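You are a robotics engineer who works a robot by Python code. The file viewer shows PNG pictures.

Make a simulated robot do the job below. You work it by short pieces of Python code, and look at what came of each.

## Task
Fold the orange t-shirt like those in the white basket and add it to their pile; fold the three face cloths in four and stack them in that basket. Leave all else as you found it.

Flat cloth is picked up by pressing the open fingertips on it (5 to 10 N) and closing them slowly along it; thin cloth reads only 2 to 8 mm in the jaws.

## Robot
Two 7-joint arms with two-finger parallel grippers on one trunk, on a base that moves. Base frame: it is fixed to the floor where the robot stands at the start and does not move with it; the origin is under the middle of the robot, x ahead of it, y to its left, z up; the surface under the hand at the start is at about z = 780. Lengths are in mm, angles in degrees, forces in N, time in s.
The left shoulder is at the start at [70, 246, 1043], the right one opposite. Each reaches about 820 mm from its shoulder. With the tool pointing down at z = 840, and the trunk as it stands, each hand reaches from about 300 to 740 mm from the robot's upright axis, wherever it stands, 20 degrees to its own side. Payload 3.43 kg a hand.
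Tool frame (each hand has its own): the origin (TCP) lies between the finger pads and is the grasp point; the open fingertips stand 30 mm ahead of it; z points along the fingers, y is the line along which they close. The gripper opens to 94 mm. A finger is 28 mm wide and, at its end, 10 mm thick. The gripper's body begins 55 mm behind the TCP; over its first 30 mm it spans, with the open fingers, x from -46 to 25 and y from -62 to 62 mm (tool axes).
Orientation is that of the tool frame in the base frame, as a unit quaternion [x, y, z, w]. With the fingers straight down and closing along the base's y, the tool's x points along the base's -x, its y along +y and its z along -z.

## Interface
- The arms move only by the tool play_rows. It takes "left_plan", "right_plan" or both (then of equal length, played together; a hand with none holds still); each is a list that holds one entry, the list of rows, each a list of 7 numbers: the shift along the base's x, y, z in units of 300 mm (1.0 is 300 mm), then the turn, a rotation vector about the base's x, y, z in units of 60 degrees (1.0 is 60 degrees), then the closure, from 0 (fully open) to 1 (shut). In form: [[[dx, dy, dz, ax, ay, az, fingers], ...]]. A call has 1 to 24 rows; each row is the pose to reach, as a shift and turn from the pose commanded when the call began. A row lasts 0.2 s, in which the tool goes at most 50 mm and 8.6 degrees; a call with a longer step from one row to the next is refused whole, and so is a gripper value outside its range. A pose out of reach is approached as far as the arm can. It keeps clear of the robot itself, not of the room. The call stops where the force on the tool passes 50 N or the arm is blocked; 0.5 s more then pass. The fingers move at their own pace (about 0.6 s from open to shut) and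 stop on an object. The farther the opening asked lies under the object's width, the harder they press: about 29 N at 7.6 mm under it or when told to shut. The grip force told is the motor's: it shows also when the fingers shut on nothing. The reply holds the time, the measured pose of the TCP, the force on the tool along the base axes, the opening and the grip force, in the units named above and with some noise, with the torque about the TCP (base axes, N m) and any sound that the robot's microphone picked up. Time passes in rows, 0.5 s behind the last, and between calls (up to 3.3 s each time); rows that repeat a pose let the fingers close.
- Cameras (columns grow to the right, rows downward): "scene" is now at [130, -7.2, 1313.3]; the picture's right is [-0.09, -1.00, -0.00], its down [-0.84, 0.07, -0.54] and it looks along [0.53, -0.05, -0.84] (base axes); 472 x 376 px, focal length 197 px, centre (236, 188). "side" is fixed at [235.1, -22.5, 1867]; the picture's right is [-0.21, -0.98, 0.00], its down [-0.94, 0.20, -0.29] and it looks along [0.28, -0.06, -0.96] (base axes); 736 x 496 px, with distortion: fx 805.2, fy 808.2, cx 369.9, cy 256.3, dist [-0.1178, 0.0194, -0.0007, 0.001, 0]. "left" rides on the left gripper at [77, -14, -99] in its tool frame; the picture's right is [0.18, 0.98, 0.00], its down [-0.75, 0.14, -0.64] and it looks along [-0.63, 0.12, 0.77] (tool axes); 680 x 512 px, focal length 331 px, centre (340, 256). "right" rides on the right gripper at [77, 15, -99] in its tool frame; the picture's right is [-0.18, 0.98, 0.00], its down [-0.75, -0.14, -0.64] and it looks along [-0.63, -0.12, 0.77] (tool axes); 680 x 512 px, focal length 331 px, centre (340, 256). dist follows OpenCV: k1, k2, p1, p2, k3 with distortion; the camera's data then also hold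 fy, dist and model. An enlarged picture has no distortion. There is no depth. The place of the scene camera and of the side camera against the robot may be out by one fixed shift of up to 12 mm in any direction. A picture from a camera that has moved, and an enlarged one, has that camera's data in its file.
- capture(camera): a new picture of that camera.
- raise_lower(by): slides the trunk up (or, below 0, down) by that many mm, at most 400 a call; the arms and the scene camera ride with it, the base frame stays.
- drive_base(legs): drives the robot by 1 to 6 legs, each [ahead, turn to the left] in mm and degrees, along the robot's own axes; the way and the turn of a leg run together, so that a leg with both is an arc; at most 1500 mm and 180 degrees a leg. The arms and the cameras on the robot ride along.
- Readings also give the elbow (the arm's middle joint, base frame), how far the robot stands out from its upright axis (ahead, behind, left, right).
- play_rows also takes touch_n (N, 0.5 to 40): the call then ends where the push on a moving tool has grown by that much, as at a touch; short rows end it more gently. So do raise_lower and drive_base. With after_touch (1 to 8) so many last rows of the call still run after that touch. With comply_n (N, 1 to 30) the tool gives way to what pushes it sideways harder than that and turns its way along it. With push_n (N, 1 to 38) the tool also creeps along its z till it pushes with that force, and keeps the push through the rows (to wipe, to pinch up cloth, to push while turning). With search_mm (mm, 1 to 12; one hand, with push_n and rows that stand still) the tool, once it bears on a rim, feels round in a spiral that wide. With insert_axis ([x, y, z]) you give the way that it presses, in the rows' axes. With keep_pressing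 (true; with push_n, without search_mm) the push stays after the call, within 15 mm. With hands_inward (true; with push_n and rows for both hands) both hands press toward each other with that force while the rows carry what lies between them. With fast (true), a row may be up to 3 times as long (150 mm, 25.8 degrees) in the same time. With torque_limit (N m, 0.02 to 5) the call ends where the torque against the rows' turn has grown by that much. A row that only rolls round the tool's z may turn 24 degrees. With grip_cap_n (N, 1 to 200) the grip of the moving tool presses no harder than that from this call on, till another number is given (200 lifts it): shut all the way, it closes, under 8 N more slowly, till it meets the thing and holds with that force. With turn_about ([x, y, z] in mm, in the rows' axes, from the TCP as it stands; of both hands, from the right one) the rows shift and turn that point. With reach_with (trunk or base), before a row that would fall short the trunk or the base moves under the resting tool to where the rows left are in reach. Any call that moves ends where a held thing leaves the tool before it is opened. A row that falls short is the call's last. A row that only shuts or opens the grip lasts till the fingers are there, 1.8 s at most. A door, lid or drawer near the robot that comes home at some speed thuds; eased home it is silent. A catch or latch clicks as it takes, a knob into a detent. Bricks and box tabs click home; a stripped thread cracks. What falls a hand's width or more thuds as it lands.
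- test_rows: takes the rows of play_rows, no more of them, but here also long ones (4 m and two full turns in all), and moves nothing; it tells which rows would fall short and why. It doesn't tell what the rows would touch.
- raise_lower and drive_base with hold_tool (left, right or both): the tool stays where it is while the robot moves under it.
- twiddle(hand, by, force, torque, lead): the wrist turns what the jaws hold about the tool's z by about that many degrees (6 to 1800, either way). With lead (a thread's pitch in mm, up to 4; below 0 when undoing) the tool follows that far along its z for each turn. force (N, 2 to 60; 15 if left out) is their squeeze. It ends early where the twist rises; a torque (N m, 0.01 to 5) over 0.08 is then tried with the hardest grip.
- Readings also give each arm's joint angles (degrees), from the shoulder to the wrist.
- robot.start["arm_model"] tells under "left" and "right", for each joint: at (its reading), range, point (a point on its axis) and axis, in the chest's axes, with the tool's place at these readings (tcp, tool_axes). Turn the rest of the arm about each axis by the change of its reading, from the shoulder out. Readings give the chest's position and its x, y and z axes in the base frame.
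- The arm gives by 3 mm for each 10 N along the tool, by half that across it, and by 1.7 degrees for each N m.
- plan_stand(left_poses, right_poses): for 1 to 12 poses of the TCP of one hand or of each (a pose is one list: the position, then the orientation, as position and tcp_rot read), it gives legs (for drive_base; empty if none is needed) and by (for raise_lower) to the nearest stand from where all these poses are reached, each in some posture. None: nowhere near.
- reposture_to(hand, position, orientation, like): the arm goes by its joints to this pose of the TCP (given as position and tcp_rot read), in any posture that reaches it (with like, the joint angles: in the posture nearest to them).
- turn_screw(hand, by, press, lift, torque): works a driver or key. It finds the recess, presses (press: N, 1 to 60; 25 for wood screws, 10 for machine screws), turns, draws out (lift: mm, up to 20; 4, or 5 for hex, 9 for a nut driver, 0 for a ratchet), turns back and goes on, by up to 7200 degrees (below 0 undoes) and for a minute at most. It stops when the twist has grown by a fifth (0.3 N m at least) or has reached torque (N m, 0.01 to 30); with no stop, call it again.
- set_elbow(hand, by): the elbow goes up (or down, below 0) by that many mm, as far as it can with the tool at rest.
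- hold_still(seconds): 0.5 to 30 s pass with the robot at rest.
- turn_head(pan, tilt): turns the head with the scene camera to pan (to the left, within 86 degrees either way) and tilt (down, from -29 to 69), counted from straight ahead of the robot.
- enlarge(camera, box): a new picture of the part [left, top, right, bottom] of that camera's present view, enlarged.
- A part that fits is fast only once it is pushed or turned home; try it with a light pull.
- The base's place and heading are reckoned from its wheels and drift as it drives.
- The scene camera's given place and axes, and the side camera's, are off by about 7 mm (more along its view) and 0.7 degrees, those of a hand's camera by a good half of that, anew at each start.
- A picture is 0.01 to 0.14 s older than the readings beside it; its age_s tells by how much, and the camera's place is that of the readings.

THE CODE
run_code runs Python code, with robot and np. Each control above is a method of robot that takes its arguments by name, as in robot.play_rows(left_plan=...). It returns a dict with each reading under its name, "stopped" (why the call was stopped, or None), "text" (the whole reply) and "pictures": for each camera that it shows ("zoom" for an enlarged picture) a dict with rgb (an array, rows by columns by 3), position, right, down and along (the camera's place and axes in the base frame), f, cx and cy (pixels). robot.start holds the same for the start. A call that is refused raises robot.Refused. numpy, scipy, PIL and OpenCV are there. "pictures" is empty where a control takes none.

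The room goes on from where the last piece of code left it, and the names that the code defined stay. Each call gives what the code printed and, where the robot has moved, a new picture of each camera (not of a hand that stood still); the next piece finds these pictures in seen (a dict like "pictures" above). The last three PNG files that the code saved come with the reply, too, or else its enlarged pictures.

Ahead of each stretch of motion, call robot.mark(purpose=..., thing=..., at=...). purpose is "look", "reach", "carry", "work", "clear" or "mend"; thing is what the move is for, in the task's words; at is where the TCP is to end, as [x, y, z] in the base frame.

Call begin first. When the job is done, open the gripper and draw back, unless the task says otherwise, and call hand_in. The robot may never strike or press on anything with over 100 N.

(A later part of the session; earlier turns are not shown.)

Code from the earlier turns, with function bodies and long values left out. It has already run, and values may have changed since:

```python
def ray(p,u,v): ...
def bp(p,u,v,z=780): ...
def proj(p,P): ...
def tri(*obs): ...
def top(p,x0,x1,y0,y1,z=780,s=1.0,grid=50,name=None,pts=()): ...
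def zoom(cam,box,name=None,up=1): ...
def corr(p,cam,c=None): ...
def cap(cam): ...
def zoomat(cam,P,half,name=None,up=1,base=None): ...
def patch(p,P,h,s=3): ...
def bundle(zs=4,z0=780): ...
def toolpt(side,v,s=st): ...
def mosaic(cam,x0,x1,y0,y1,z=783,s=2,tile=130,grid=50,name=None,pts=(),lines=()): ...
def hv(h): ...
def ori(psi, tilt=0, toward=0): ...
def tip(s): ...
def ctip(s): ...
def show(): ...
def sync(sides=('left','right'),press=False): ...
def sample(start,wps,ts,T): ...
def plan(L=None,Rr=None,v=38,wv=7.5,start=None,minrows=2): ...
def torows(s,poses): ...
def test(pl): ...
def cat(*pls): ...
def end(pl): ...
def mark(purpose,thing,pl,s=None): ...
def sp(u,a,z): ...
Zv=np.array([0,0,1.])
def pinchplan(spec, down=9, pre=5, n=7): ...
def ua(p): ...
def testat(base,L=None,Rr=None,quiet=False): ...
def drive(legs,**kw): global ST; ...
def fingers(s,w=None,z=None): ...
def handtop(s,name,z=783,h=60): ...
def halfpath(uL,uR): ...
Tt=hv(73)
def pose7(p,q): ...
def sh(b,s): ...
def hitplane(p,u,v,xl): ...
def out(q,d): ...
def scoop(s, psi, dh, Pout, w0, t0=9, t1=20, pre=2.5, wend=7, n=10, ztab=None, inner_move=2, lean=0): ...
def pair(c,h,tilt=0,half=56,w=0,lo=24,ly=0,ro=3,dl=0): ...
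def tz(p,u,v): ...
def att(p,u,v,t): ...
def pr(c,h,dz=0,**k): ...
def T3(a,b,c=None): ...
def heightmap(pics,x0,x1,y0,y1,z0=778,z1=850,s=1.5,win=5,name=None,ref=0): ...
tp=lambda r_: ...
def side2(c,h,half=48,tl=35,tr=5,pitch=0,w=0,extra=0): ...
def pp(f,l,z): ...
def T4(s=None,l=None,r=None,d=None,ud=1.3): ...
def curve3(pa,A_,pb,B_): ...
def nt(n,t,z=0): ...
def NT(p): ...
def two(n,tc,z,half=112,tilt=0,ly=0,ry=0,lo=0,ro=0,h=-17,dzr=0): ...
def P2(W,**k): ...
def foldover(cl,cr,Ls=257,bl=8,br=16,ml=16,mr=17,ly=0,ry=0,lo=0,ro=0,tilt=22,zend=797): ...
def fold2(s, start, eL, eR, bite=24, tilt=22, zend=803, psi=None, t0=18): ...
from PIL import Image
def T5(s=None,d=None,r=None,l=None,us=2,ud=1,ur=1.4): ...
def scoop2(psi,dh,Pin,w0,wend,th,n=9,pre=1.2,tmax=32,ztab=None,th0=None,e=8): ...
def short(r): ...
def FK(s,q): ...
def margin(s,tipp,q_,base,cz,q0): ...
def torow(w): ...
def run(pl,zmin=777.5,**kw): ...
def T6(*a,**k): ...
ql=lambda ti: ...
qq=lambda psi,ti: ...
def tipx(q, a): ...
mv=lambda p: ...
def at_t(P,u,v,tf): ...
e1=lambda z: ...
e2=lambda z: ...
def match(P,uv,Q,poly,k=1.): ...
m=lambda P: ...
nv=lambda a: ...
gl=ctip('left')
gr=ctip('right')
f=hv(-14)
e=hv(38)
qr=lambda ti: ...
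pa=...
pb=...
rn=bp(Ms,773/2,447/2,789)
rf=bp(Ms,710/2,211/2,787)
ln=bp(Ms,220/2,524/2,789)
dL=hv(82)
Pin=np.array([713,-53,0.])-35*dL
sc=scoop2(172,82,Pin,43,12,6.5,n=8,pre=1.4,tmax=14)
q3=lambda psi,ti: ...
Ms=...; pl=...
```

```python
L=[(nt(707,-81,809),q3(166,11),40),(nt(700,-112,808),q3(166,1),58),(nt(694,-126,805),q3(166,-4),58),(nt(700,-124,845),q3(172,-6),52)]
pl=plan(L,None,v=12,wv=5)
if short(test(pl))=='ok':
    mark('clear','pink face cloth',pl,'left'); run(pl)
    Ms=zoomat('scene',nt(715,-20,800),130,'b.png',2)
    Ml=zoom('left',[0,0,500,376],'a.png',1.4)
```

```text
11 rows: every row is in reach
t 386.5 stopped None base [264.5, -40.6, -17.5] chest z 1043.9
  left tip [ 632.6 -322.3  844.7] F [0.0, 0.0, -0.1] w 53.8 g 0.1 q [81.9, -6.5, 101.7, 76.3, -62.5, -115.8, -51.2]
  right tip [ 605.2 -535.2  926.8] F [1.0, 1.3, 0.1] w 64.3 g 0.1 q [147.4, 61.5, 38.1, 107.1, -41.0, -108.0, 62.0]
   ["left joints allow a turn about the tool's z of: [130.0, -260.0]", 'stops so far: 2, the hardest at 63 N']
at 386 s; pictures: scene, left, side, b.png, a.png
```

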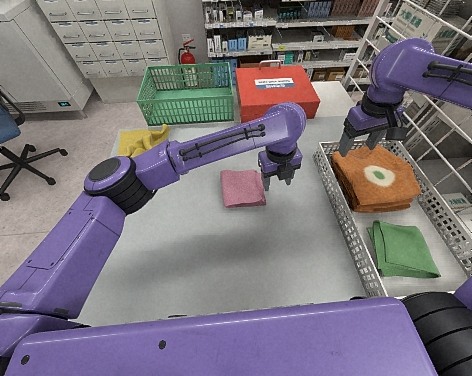

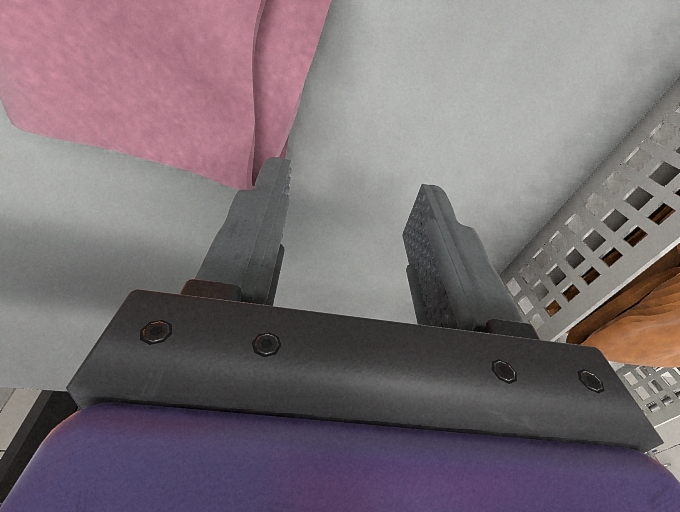

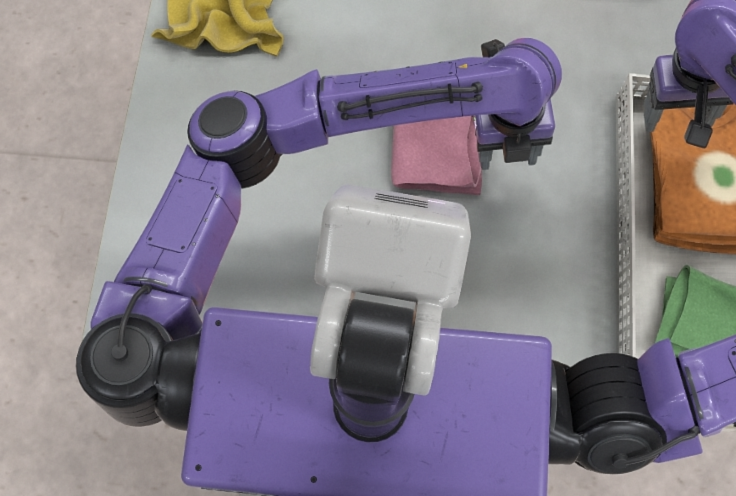

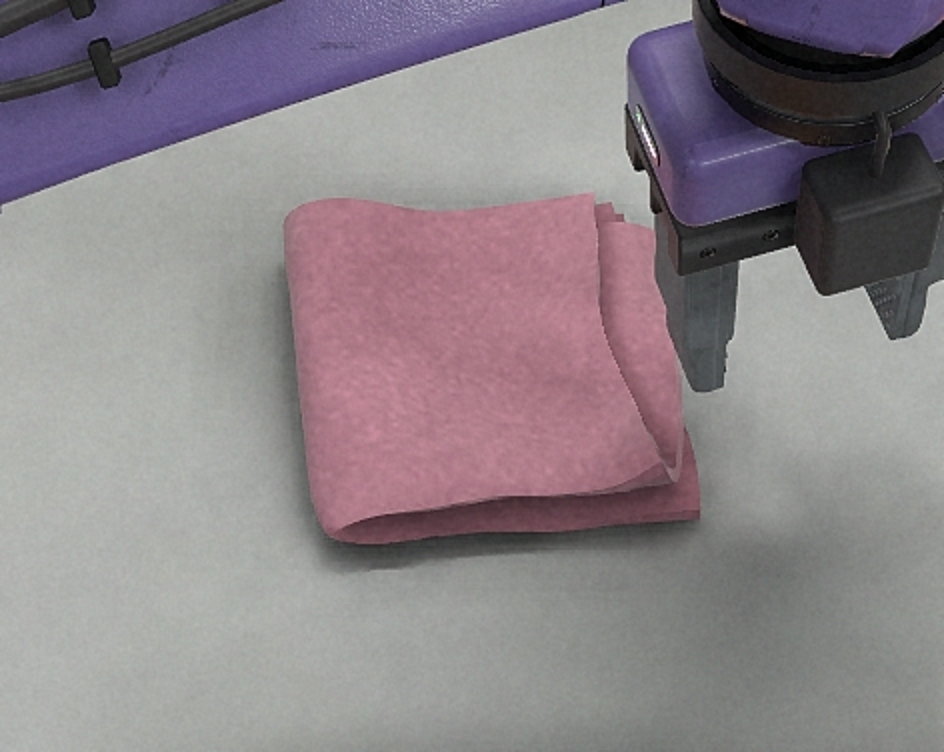

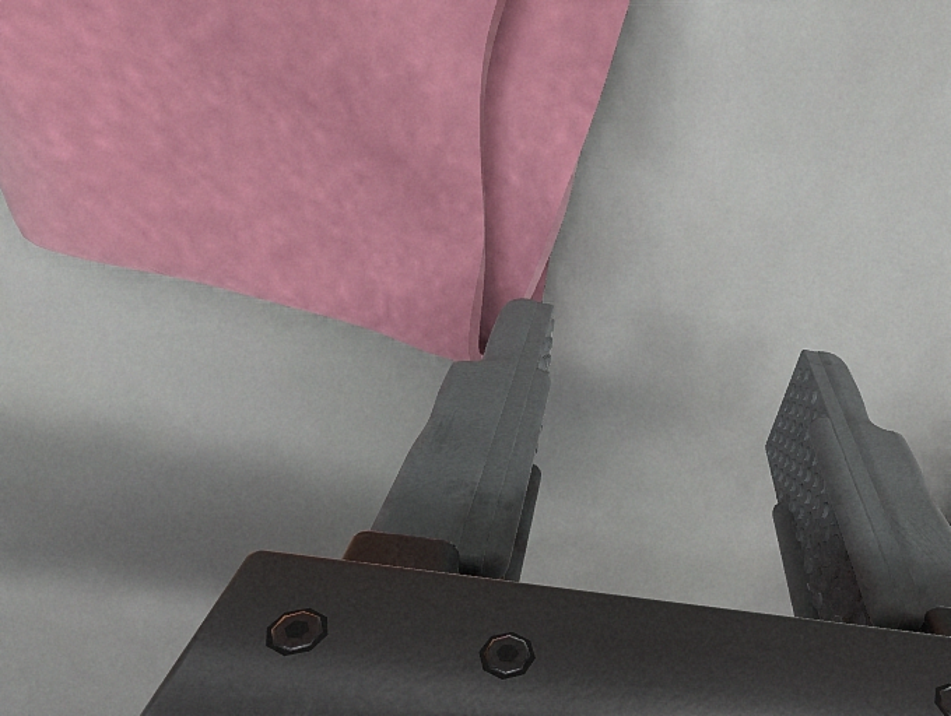

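```python
A=bp(Ms,285/2,225/2,794);B=bp(Ms,315/2,515/2,794);print(NT(A),NT(B))
g=ctip('left');gr=ctip('right')
L=[(g+22*Zv+60*Tt,ori(182,6,-98),50),(nt(770,220,890),ori(222,5,-50),42),(nt(845,405,880),ori(253,8,-17),36)]
Rr=[(gr+14*Tt,None,64),(nt(730,-130,900),ori(-13,10,-103),64),(nt(724,20,838),ori(-14,10,-104),64)]
pl=plan(L,Rr,v=44,wv=8)
if short(test(pl))=='ok':
    mark('reach','pink face cloth',pl,'right'); run(pl)
    Ms=zoomat('scene',nt(715,-20,800),130,'b.png',2)
    Mr=zoom('right',[50,0,550,376],'a.png',1.4)
    handtop('right','c.png',793,90)
```

```text
[792.9  41.6 794. ] [671.3  38.4 794. ]
15 rows: every row is in reach
t 390.2 stopped None base [264.5, -40.6, -17.5] chest z 1044.2
  left tip [925.8 141.4 880.1] F [0.2, -0.3, 0.0] w 34.7 g 0.1 q [84.7, 60.6, 105.7, 86.7, -58.7, -115.0, -26.9]
  right tip [ 698.4 -192.1  840. ] F [-0.3, -0.1, 0.5] w 64.3 g 0.1 q [124.8, 5.8, 54.9, 94.0, -33.1, -84.2, 90.0]
   ["left joints allow a turn about the tool's z of: [150.0, -200.0]", "right joints allow a turn about the tool's z of: [110.0, -310.0]", 'stops so far: 2, the hardest at 63 N']
at 390 s; pictures: scene, right, left, side, b.png, a.png, c.png
```

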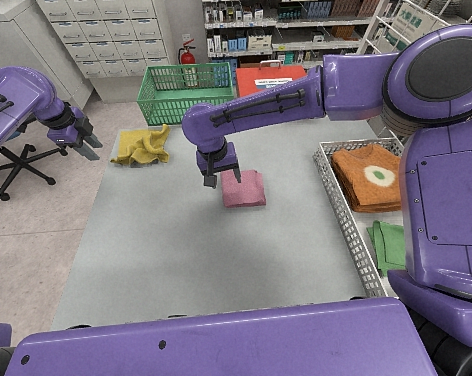

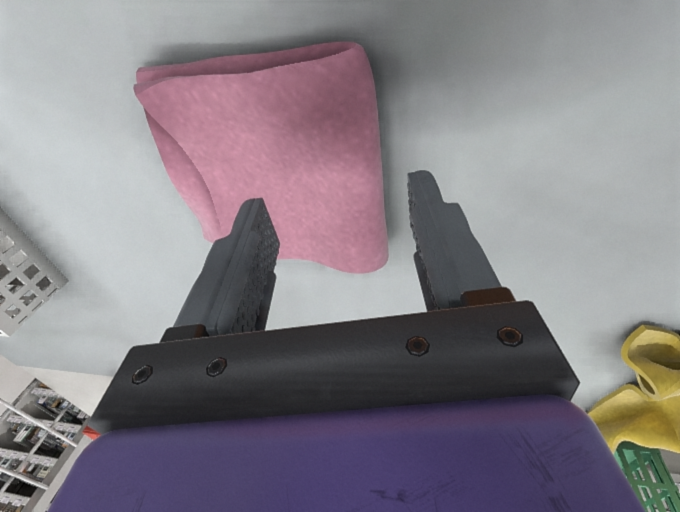

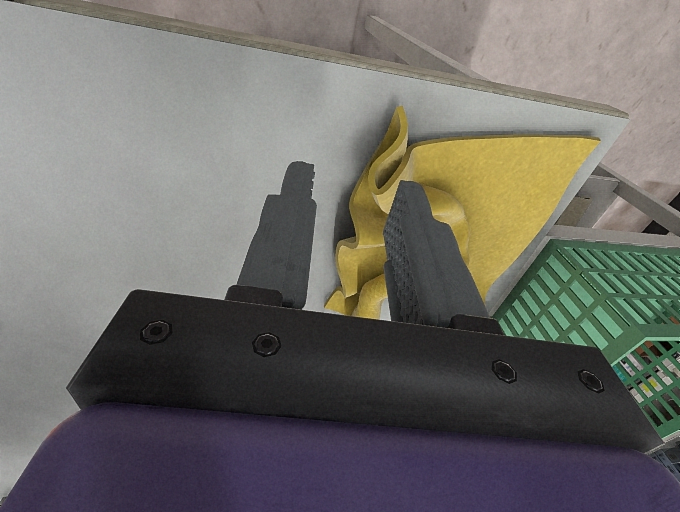

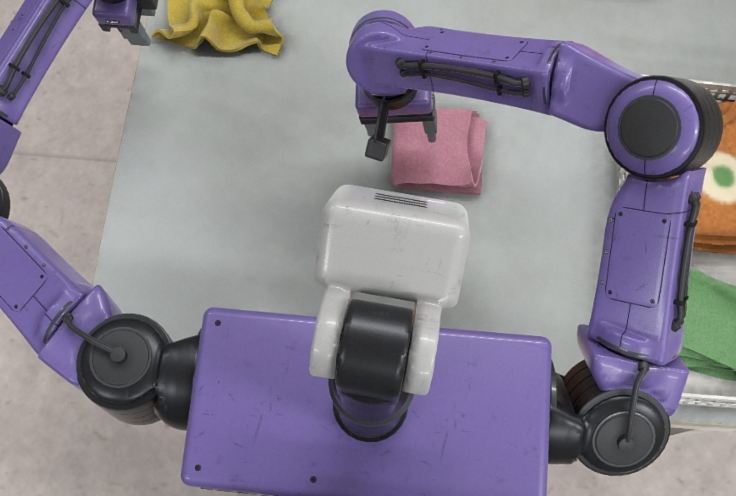

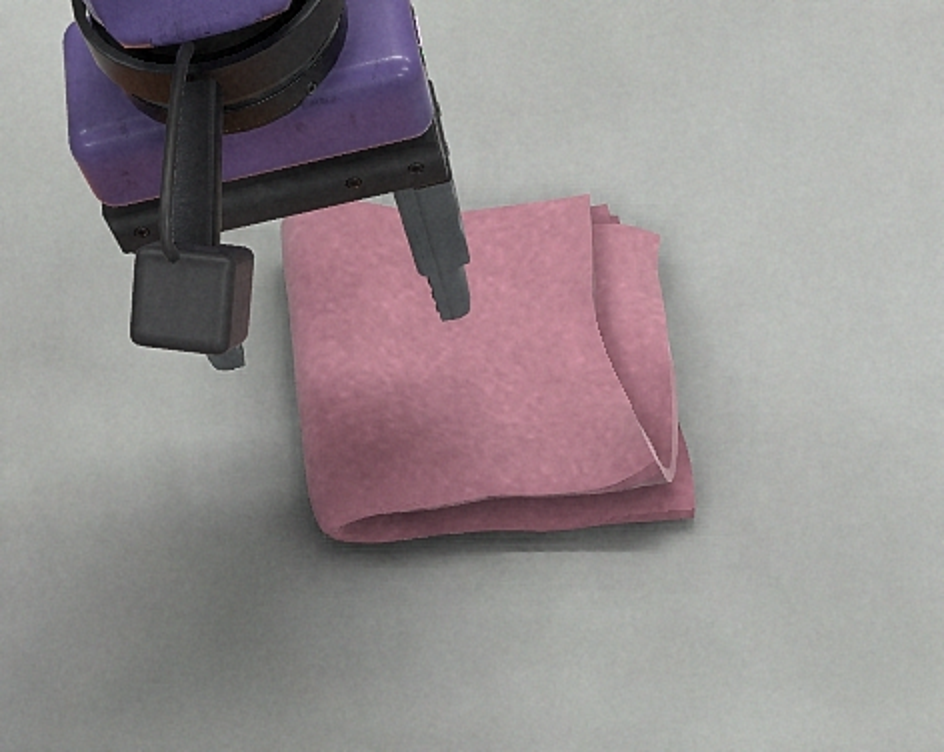

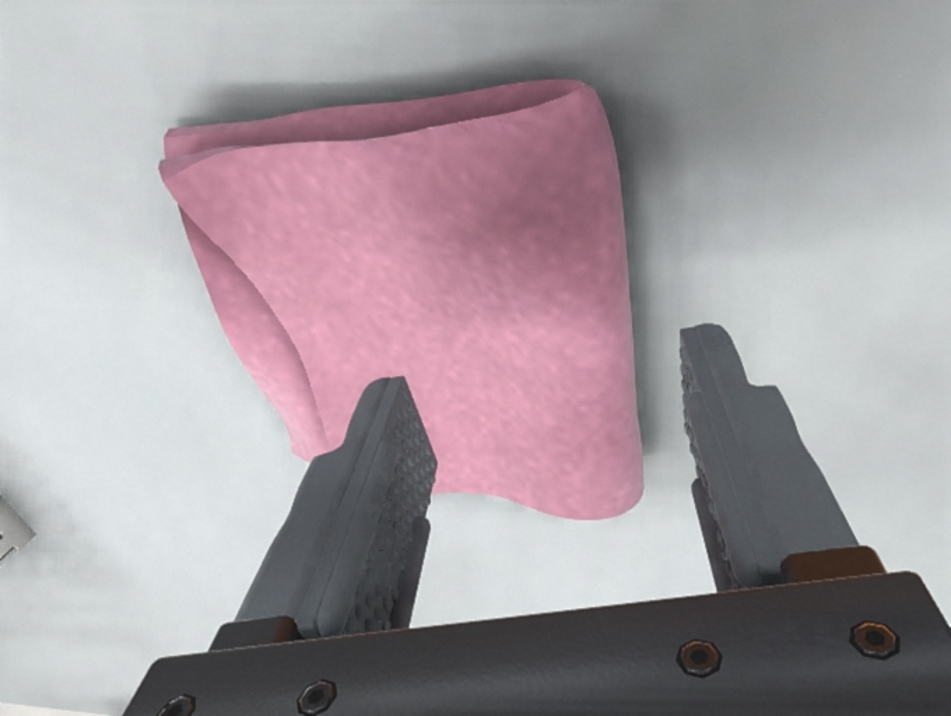

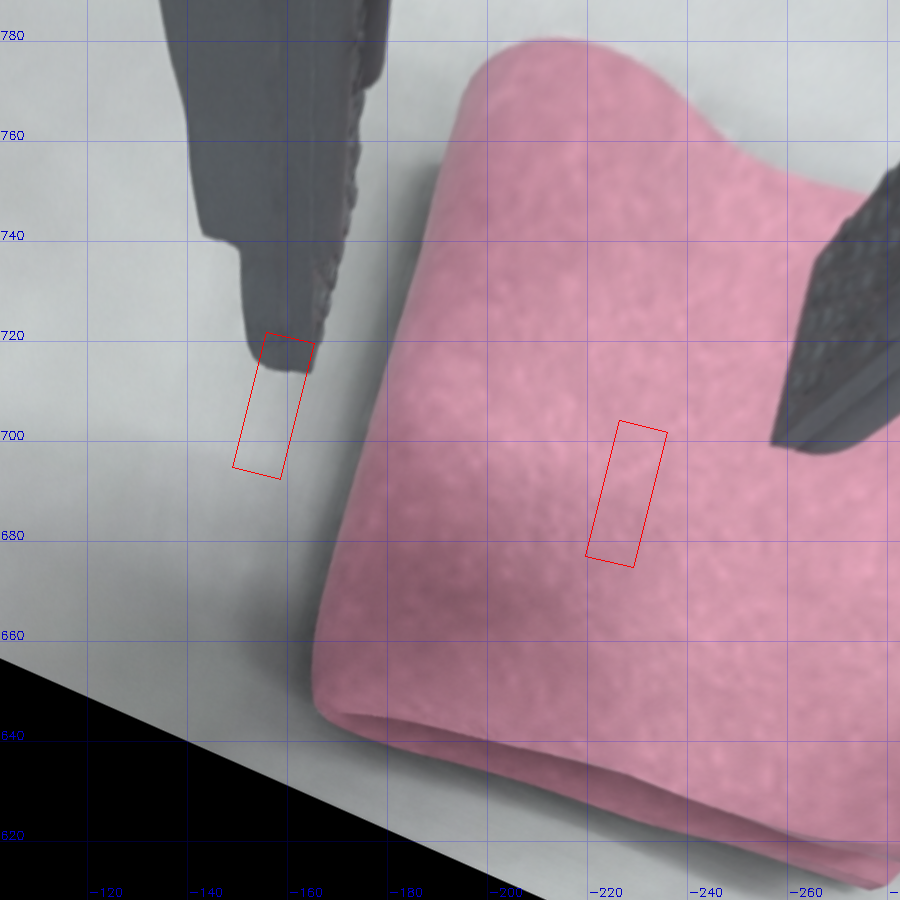

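```python
import inspect
show()
print(ctip('right'),ctip('left'))
zoomat('side',np.array([720,-120,785.]),90,'a.png',4)
zoomat('side',nt(930,320,785),100,'b.png',4)
```

```text
t 390.2 stopped None base [264.5, -40.6, -17.5] chest z 1044.2
  left tip [925.8 141.4 880.1] F [0.2, -0.3, 0.0] w 34.7 g 0.1 q [84.7, 60.6, 105.7, 86.7, -58.7, -115.0, -26.9]
  right tip [ 698.4 -192.1  840. ] F [-0.3, -0.1, 0.5] w 64.3 g 0.1 q [124.8, 5.8, 54.9, 94.0, -33.1, -84.2, 90.0]
   ["left joints allow a turn about the tool's z of: [150.0, -200.0]", "right joints allow a turn about the tool's z of: [110.0, -310.0]", 'stops so far: 2, the hardest at 63 N']
[ 698.2 -192.6  838. ] [926.5 140.2 880. ]
at 390 s; pictures: none, as the robot has not moved
```

View a.png

```text
The path a.png is not an absolute path, it should start with `/`. Maybe you meant /a.png?
```

```python
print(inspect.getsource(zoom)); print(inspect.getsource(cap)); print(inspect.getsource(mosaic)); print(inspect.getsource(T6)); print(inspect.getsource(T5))
import os; print(os.getcwd())
A=zoomat('side',np.array([720,-120,785.]),90,'a',2)
B=zoomat('side',nt(930,320,785),130,'b',2)
```

```text
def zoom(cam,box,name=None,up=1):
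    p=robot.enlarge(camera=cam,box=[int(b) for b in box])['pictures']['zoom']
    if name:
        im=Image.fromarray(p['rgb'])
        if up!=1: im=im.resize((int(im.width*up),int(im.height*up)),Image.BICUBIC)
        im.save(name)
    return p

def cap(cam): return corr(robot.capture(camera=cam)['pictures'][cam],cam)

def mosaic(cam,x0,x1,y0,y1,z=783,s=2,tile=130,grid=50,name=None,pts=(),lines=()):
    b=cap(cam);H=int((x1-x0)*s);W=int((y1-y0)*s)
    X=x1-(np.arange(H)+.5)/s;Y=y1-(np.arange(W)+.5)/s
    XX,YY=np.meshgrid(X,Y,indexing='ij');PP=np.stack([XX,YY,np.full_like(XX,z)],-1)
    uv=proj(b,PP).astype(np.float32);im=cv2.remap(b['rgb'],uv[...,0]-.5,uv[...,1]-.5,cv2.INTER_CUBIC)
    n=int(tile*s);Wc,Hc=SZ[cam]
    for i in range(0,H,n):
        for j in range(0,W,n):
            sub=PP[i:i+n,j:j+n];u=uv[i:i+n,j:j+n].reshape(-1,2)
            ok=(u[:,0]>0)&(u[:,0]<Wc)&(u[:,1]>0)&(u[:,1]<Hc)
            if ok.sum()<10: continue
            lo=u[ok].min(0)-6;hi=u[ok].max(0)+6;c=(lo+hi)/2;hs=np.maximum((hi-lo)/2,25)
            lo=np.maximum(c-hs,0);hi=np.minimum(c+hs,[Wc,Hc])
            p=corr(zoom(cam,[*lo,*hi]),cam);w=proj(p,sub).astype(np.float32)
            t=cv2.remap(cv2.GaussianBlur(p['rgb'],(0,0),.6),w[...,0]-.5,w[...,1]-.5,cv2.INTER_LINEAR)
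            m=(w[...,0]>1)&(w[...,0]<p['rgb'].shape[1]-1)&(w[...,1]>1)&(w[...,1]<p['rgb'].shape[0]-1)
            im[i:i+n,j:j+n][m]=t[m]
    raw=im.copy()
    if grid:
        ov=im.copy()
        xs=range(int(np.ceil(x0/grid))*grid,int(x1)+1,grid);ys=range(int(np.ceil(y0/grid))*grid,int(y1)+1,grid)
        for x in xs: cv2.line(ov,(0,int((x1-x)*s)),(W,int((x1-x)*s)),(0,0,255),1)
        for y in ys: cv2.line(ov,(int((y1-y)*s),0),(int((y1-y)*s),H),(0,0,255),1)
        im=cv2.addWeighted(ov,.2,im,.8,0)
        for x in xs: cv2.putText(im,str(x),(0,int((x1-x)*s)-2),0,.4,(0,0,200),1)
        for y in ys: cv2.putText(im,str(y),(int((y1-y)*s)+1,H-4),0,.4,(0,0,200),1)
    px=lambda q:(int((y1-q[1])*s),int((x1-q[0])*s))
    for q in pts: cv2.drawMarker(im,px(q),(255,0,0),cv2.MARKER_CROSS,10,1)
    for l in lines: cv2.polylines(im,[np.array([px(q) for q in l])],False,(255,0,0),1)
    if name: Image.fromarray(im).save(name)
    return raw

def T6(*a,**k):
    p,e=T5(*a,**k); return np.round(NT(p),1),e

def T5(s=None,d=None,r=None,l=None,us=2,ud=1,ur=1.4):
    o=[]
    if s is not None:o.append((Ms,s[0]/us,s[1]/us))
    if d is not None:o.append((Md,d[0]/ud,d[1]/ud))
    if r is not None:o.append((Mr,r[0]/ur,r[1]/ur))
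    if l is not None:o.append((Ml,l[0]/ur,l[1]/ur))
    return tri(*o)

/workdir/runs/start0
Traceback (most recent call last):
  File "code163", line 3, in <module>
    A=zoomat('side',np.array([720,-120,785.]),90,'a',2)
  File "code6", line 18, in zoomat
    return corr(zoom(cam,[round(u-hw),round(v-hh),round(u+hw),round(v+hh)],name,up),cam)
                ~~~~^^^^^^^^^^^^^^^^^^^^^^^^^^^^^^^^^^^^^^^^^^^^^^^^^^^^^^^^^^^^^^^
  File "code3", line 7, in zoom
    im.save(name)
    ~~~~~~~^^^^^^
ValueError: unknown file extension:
at 390 s; pictures: 1450_zoom.png
```

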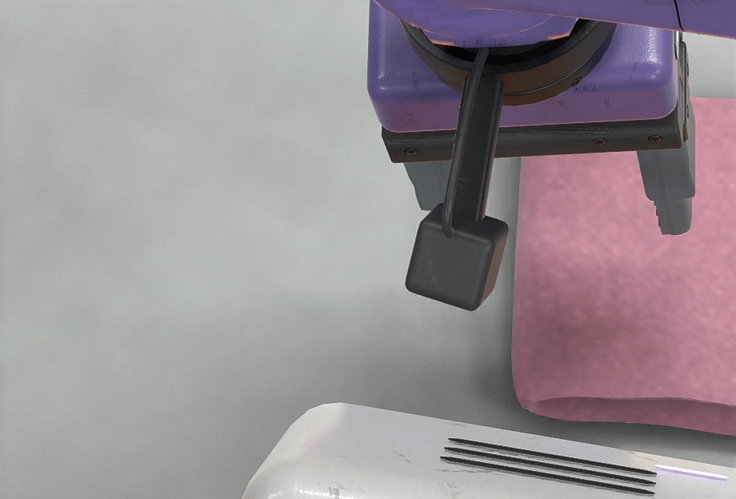

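```python
Image.fromarray(cap('side')['rgb']).resize((1104,744),Image.BICUBIC).save('ov1.png')
Image.fromarray(cap('right')['rgb']).save('ov2.png')
Image.fromarray(cap('scene')['rgb']).resize((944,752),Image.BICUBIC).save('ov3.png')
hf=-15.5; d=hv(hf+90); Pin=np.array([710,-179,0.])-53*d; sc=scoop2(hf,hf+90,Pin,64,15,11.9,n=9,pre=0.3,tmax=28); pl=cat(plan(None,[(sc[0][0]+12*Zv,sc[0][1],64),sc[0]],v=14),{'right':[torow(w) for w in sc[1:]]+[torow((sc[-1][0]+2*Zv,sc[-1][1],0.))]*2})
for r_ in pl['right']: print(np.round(tp(r_),1),round(r_[2],1),np.round(r_[1].apply([0,0,1]),2))
print(short(test(pl)))
```

```text
[ 699.3 -193.9  833.9] 64.0 [-0.  -0.2 -1. ]
[ 701.3 -196.2  825.5] 64.0 [-0.  -0.2 -1. ]
[ 703.4 -198.6  813.4] 64.0 [-0.  -0.2 -1. ]
[ 704.3 -199.6  801.1] 64.0 [-0.  -0.2 -1. ]
[ 704.3 -199.7  792.1] 64.0 [-0.  -0.2 -1. ]
[ 704.3 -199.7  787.6] 64.0 [-0.  -0.2 -1. ]
[ 703.5 -202.3  787.7] 58.6 [-0.1 -0.2 -1. ]
[ 702.8 -205.   787.7] 53.1 [-0.1 -0.2 -1. ]
[ 702.1 -207.6  787.8] 47.7 [-0.1 -0.2 -1. ]
[ 701.3 -210.3  787.9] 42.2 [-0.1 -0.2 -1. ]
[ 700.6 -213.   788. ] 36.8 [-0.1 -0.3 -1. ]
[ 699.8 -215.7  788.2] 31.3 [-0.1 -0.3 -0.9]
[ 699.1 -218.4  788.4] 25.9 [-0.1 -0.3 -0.9]
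[ 698.3 -221.1  788.6] 20.4 [-0.1 -0.4 -0.9]
[ 697.6 -223.7  788.3] 15.0 [-0.1 -0.5 -0.9]
[ 697.6 -223.7  790.3] 0.0 [-0.1 -0.5 -0.9]
[ 697.6 -223.7  790.3] 0.0 [-0.1 -0.5 -0.9]
17 rows: every row is in reach
ok
at 390 s; pictures: scene, side, ov1.png, ov2.png, ov3.png
```

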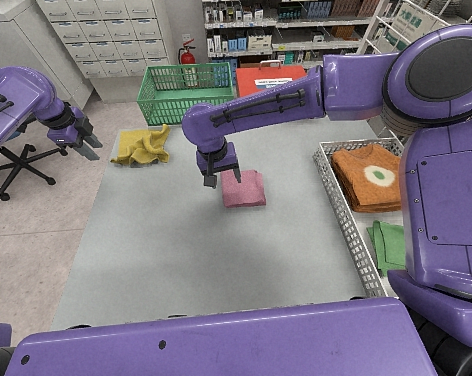

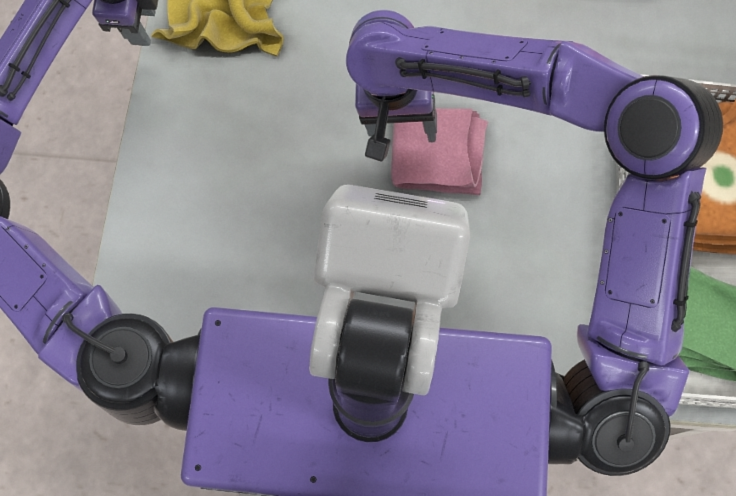

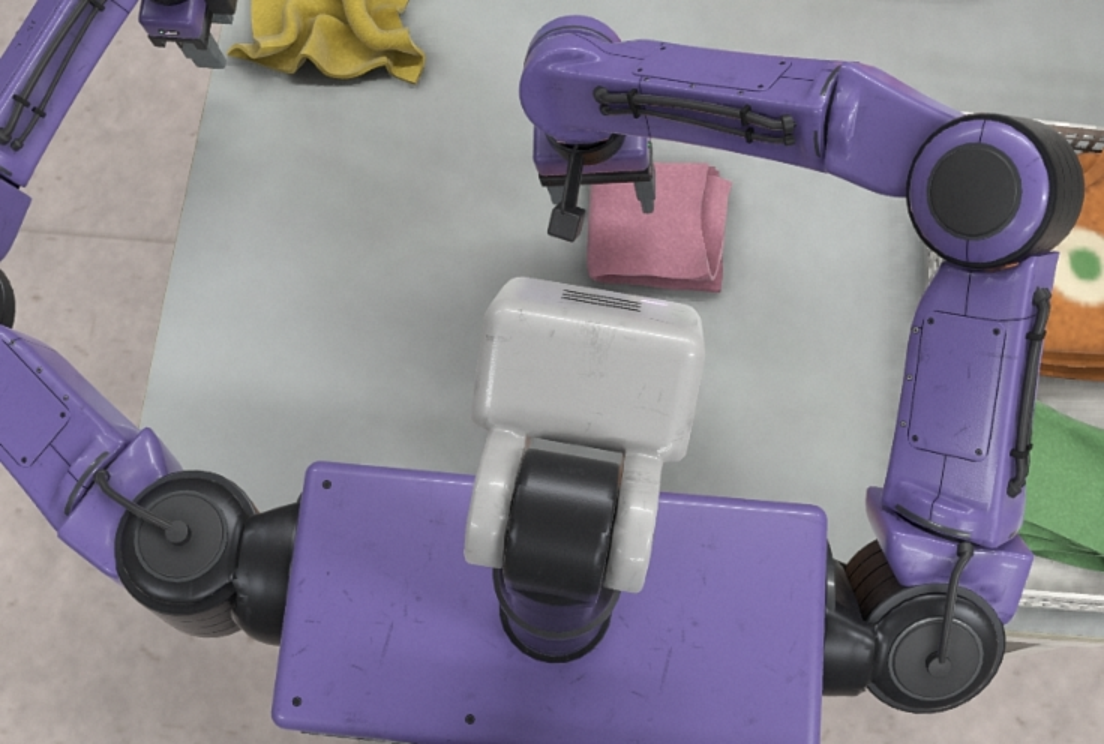

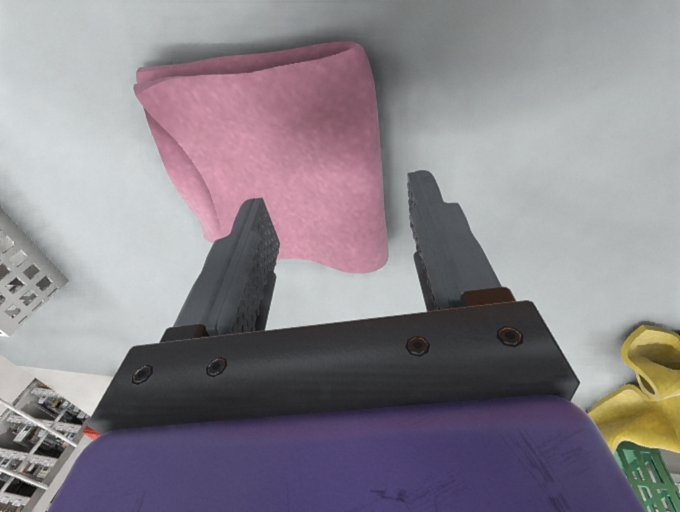

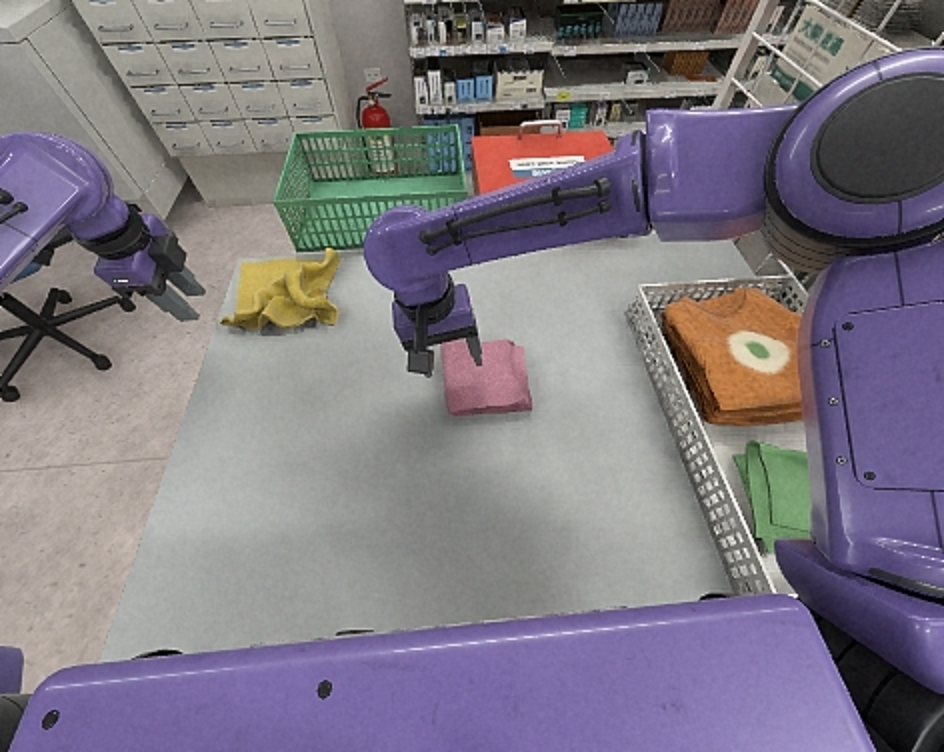

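```python
mark('reach','pink face cloth',pl); run(pl); show()
```

```text
t 394.5 stopped None base [264.5, -40.6, -17.5] chest z 1044.7
  left tip [925.6 141.9 880. ] F [0.1, -0.4, 0.1] w 34.7 g 0.1 q [84.7, 60.6, 105.6, 86.7, -58.8, -114.9, -26.9]
  right tip [ 698.9 -222.3  794.5] F [3.5, 2.4, 5.9] w 10.2 g 26.9 q [120.8, -7.4, 46.4, 85.4, -31.2, -93.5, 96.1]
   ["right joints allow a turn about the tool's z of: [60.0, -310.0]", 'stops so far: 2, the hardest at 63 N']
t 394.5 stopped None base [264.5, -40.6, -17.5] chest z 1044.7
  left tip [925.6 141.9 880. ] F [0.1, -0.4, 0.1] w 34.7 g 0.1 q [84.7, 60.6, 105.6, 86.7, -58.8, -114.9, -26.9]
  right tip [ 698.9 -222.3  794.5] F [3.5, 2.4, 5.9] w 10.2 g 26.9 q [120.8, -7.4, 46.4, 85.4, -31.2, -93.5, 96.1]
   ["right joints allow a turn about the tool's z of: [60.0, -310.0]", 'stops so far: 2, the hardest at 63 N']
at 394 s; pictures: scene, right, side
```

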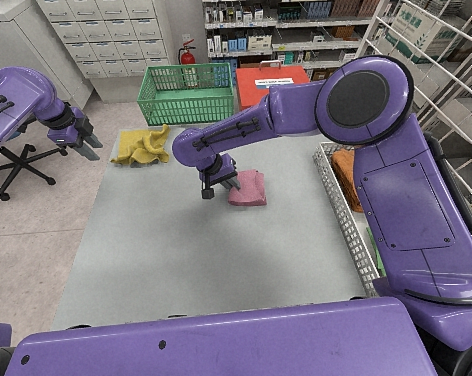

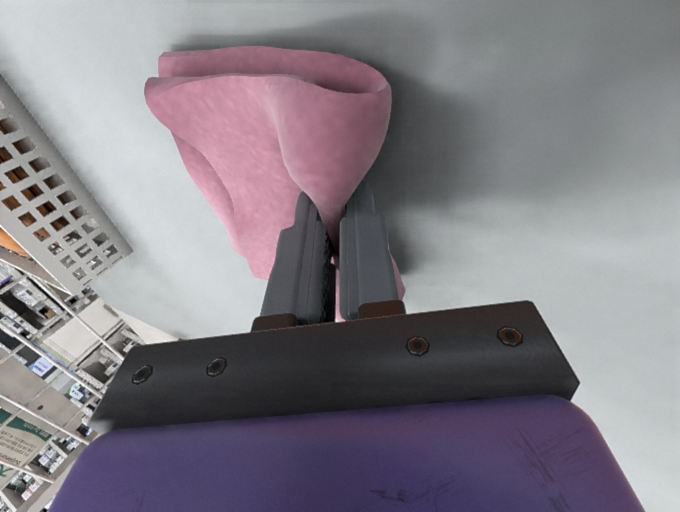

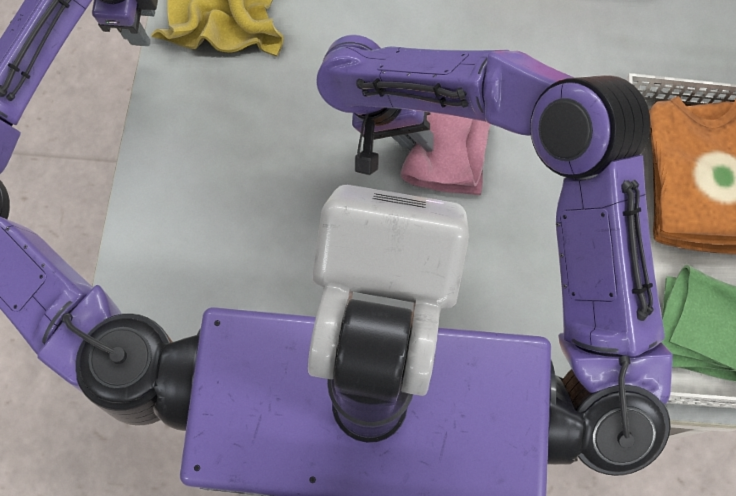

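```python
zoom('right',[220,40,480,340],'a.png',1.4)
zoomat('side',ctip('right'),70,'b.png',1.3)
zoomat('scene',ctip('right'),70,'c.png',2)
```

```text
at 394 s; pictures: a.png, b.png, c.png
```

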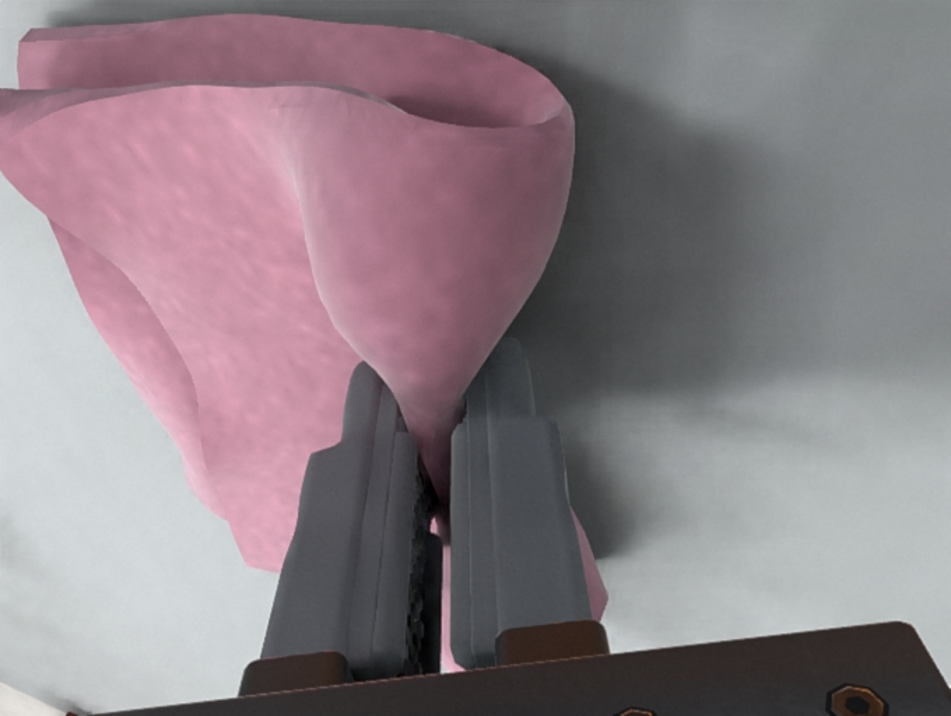

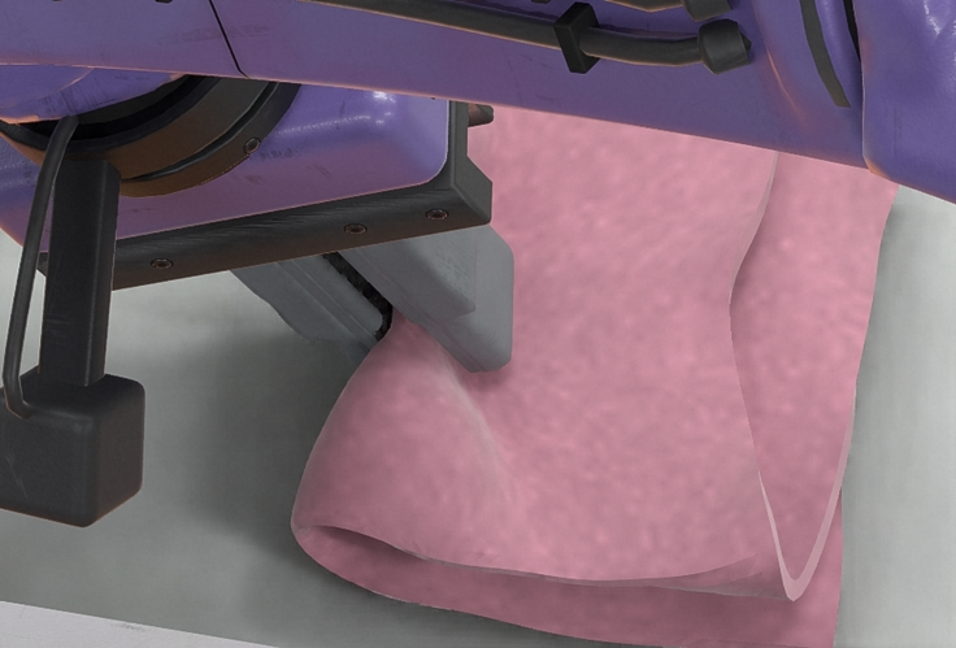

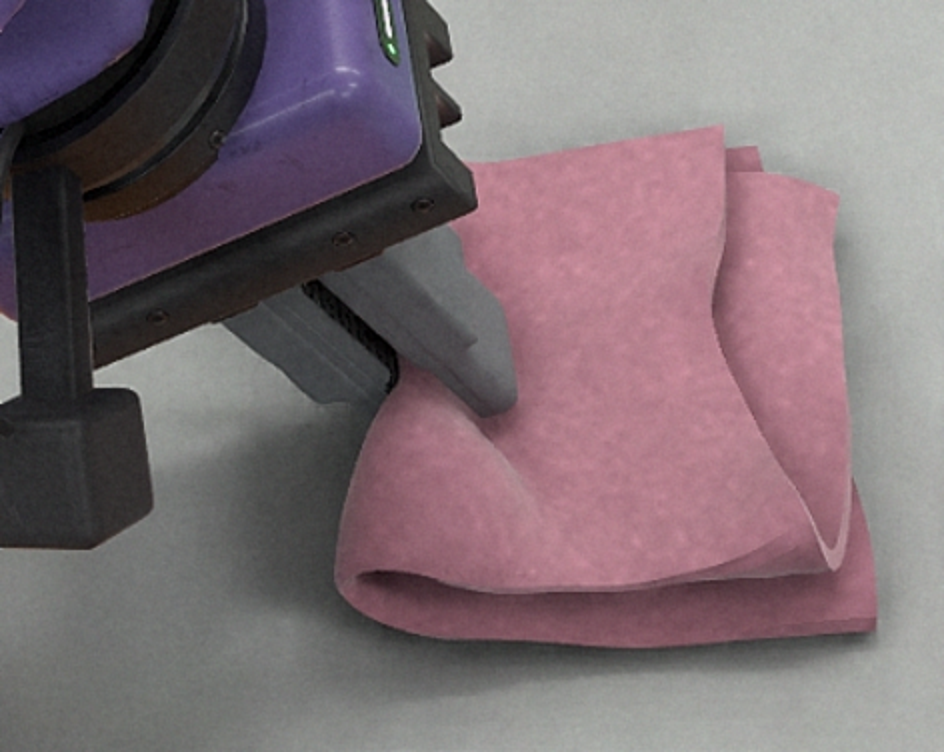

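```python
g=ctip('right'); W1=[(g+40*Zv-12*d,ori(-13,27,-103),0),(g+120*Zv-48*d,ori(12,22,-78),0)]
pl=plan(None,W1,v=24,wv=7); print(short(test(pl)))
mark('carry','pink face cloth',pl); run(pl)
zoomat('scene',ctip('right')-40*Zv,90,'c.png',2); zoomat('side',ctip('right')-40*Zv,80,'b.png',1.3)
```

```text
8 rows: every row is in reach
ok
t 396.7 stopped None base [264.5, -40.6, -17.5] chest z 1044.1
  left tip [926.1 141.4 879.7] F [0.2, 0.1, -0.4] w 34.7 g 0.1 q [84.7, 60.6, 105.6, 86.6, -58.8, -115.0, -27.0]
  right tip [ 684.8 -269.5  912. ] F [0.1, 0.9, 0.4] w 9.9 g 26.4 q [134.2, 16.4, 56.6, 105.1, -38.8, -96.7, 72.0]
   ["right joints allow a turn about the tool's z of: [140.0, -290.0]", 'stops so far: 2, the hardest at 63 N']
at 397 s; pictures: scene, right, side, c.png, b.png
```

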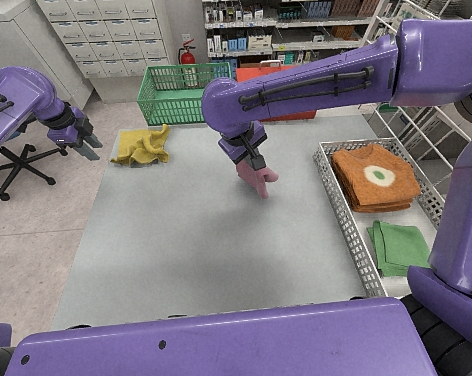

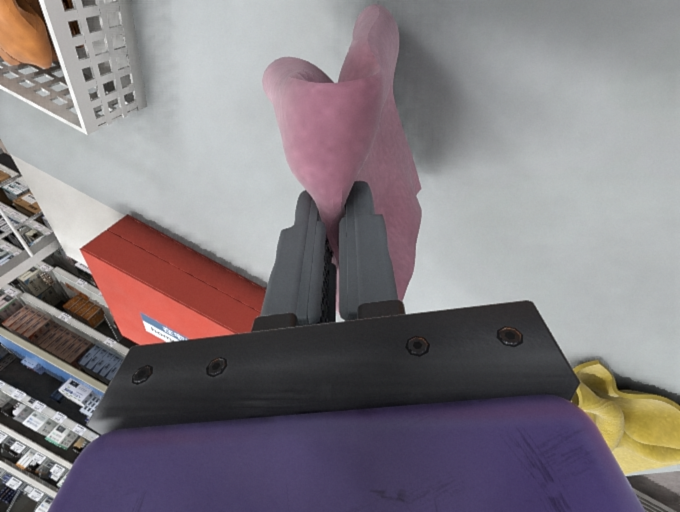

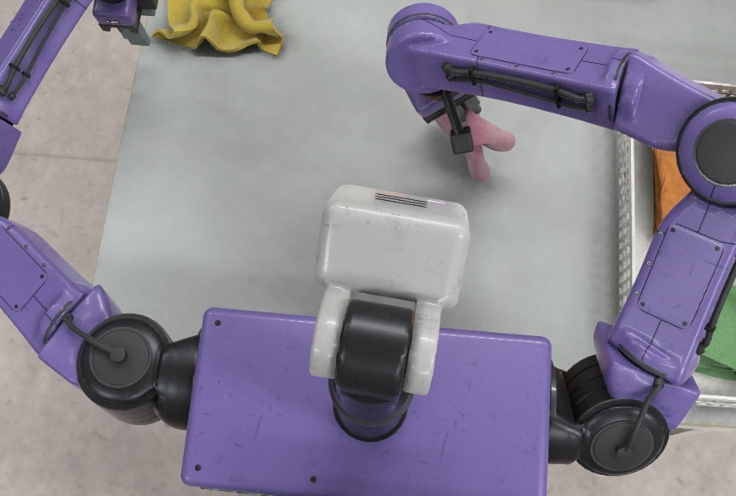

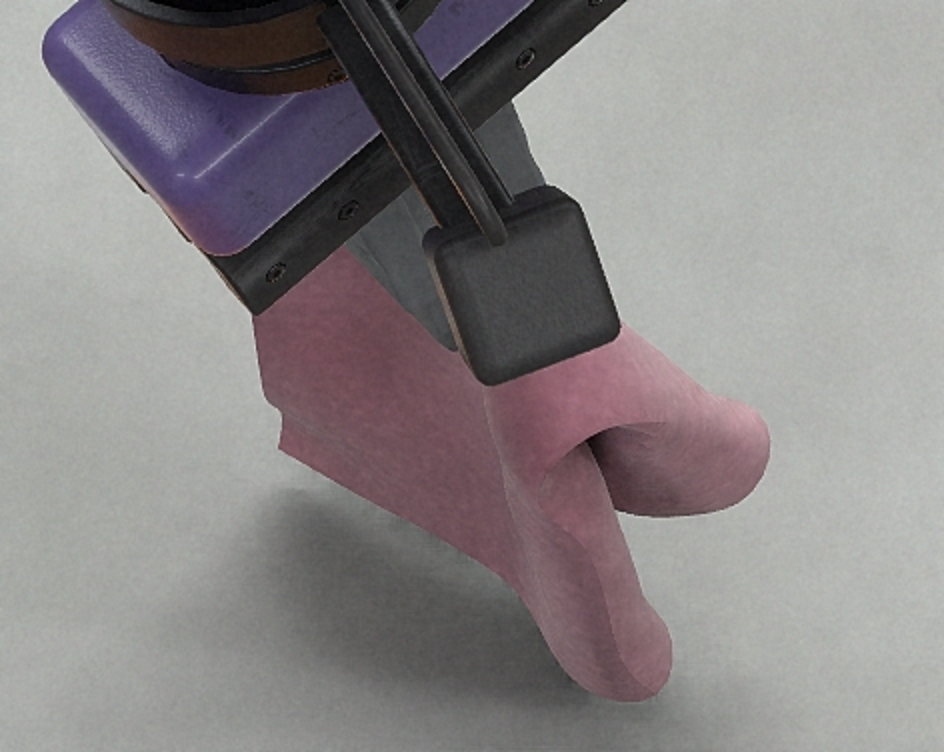

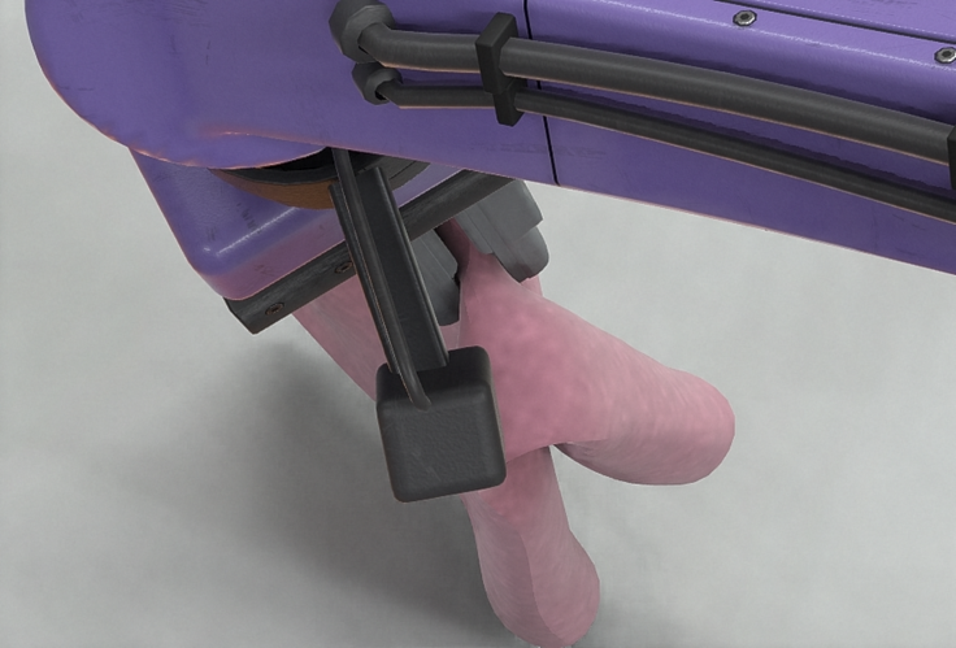

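```python
Mr=corr(zoom('right',[200,0,520,330],'a.png',1.4),'right')
Image.fromarray(cap('left')['rgb']).save('b.png')
Ms=zoomat('scene',nt(490,-417,800),110,'c.png',2)
```

```text
at 398 s; pictures: a.png, b.png, c.png
```

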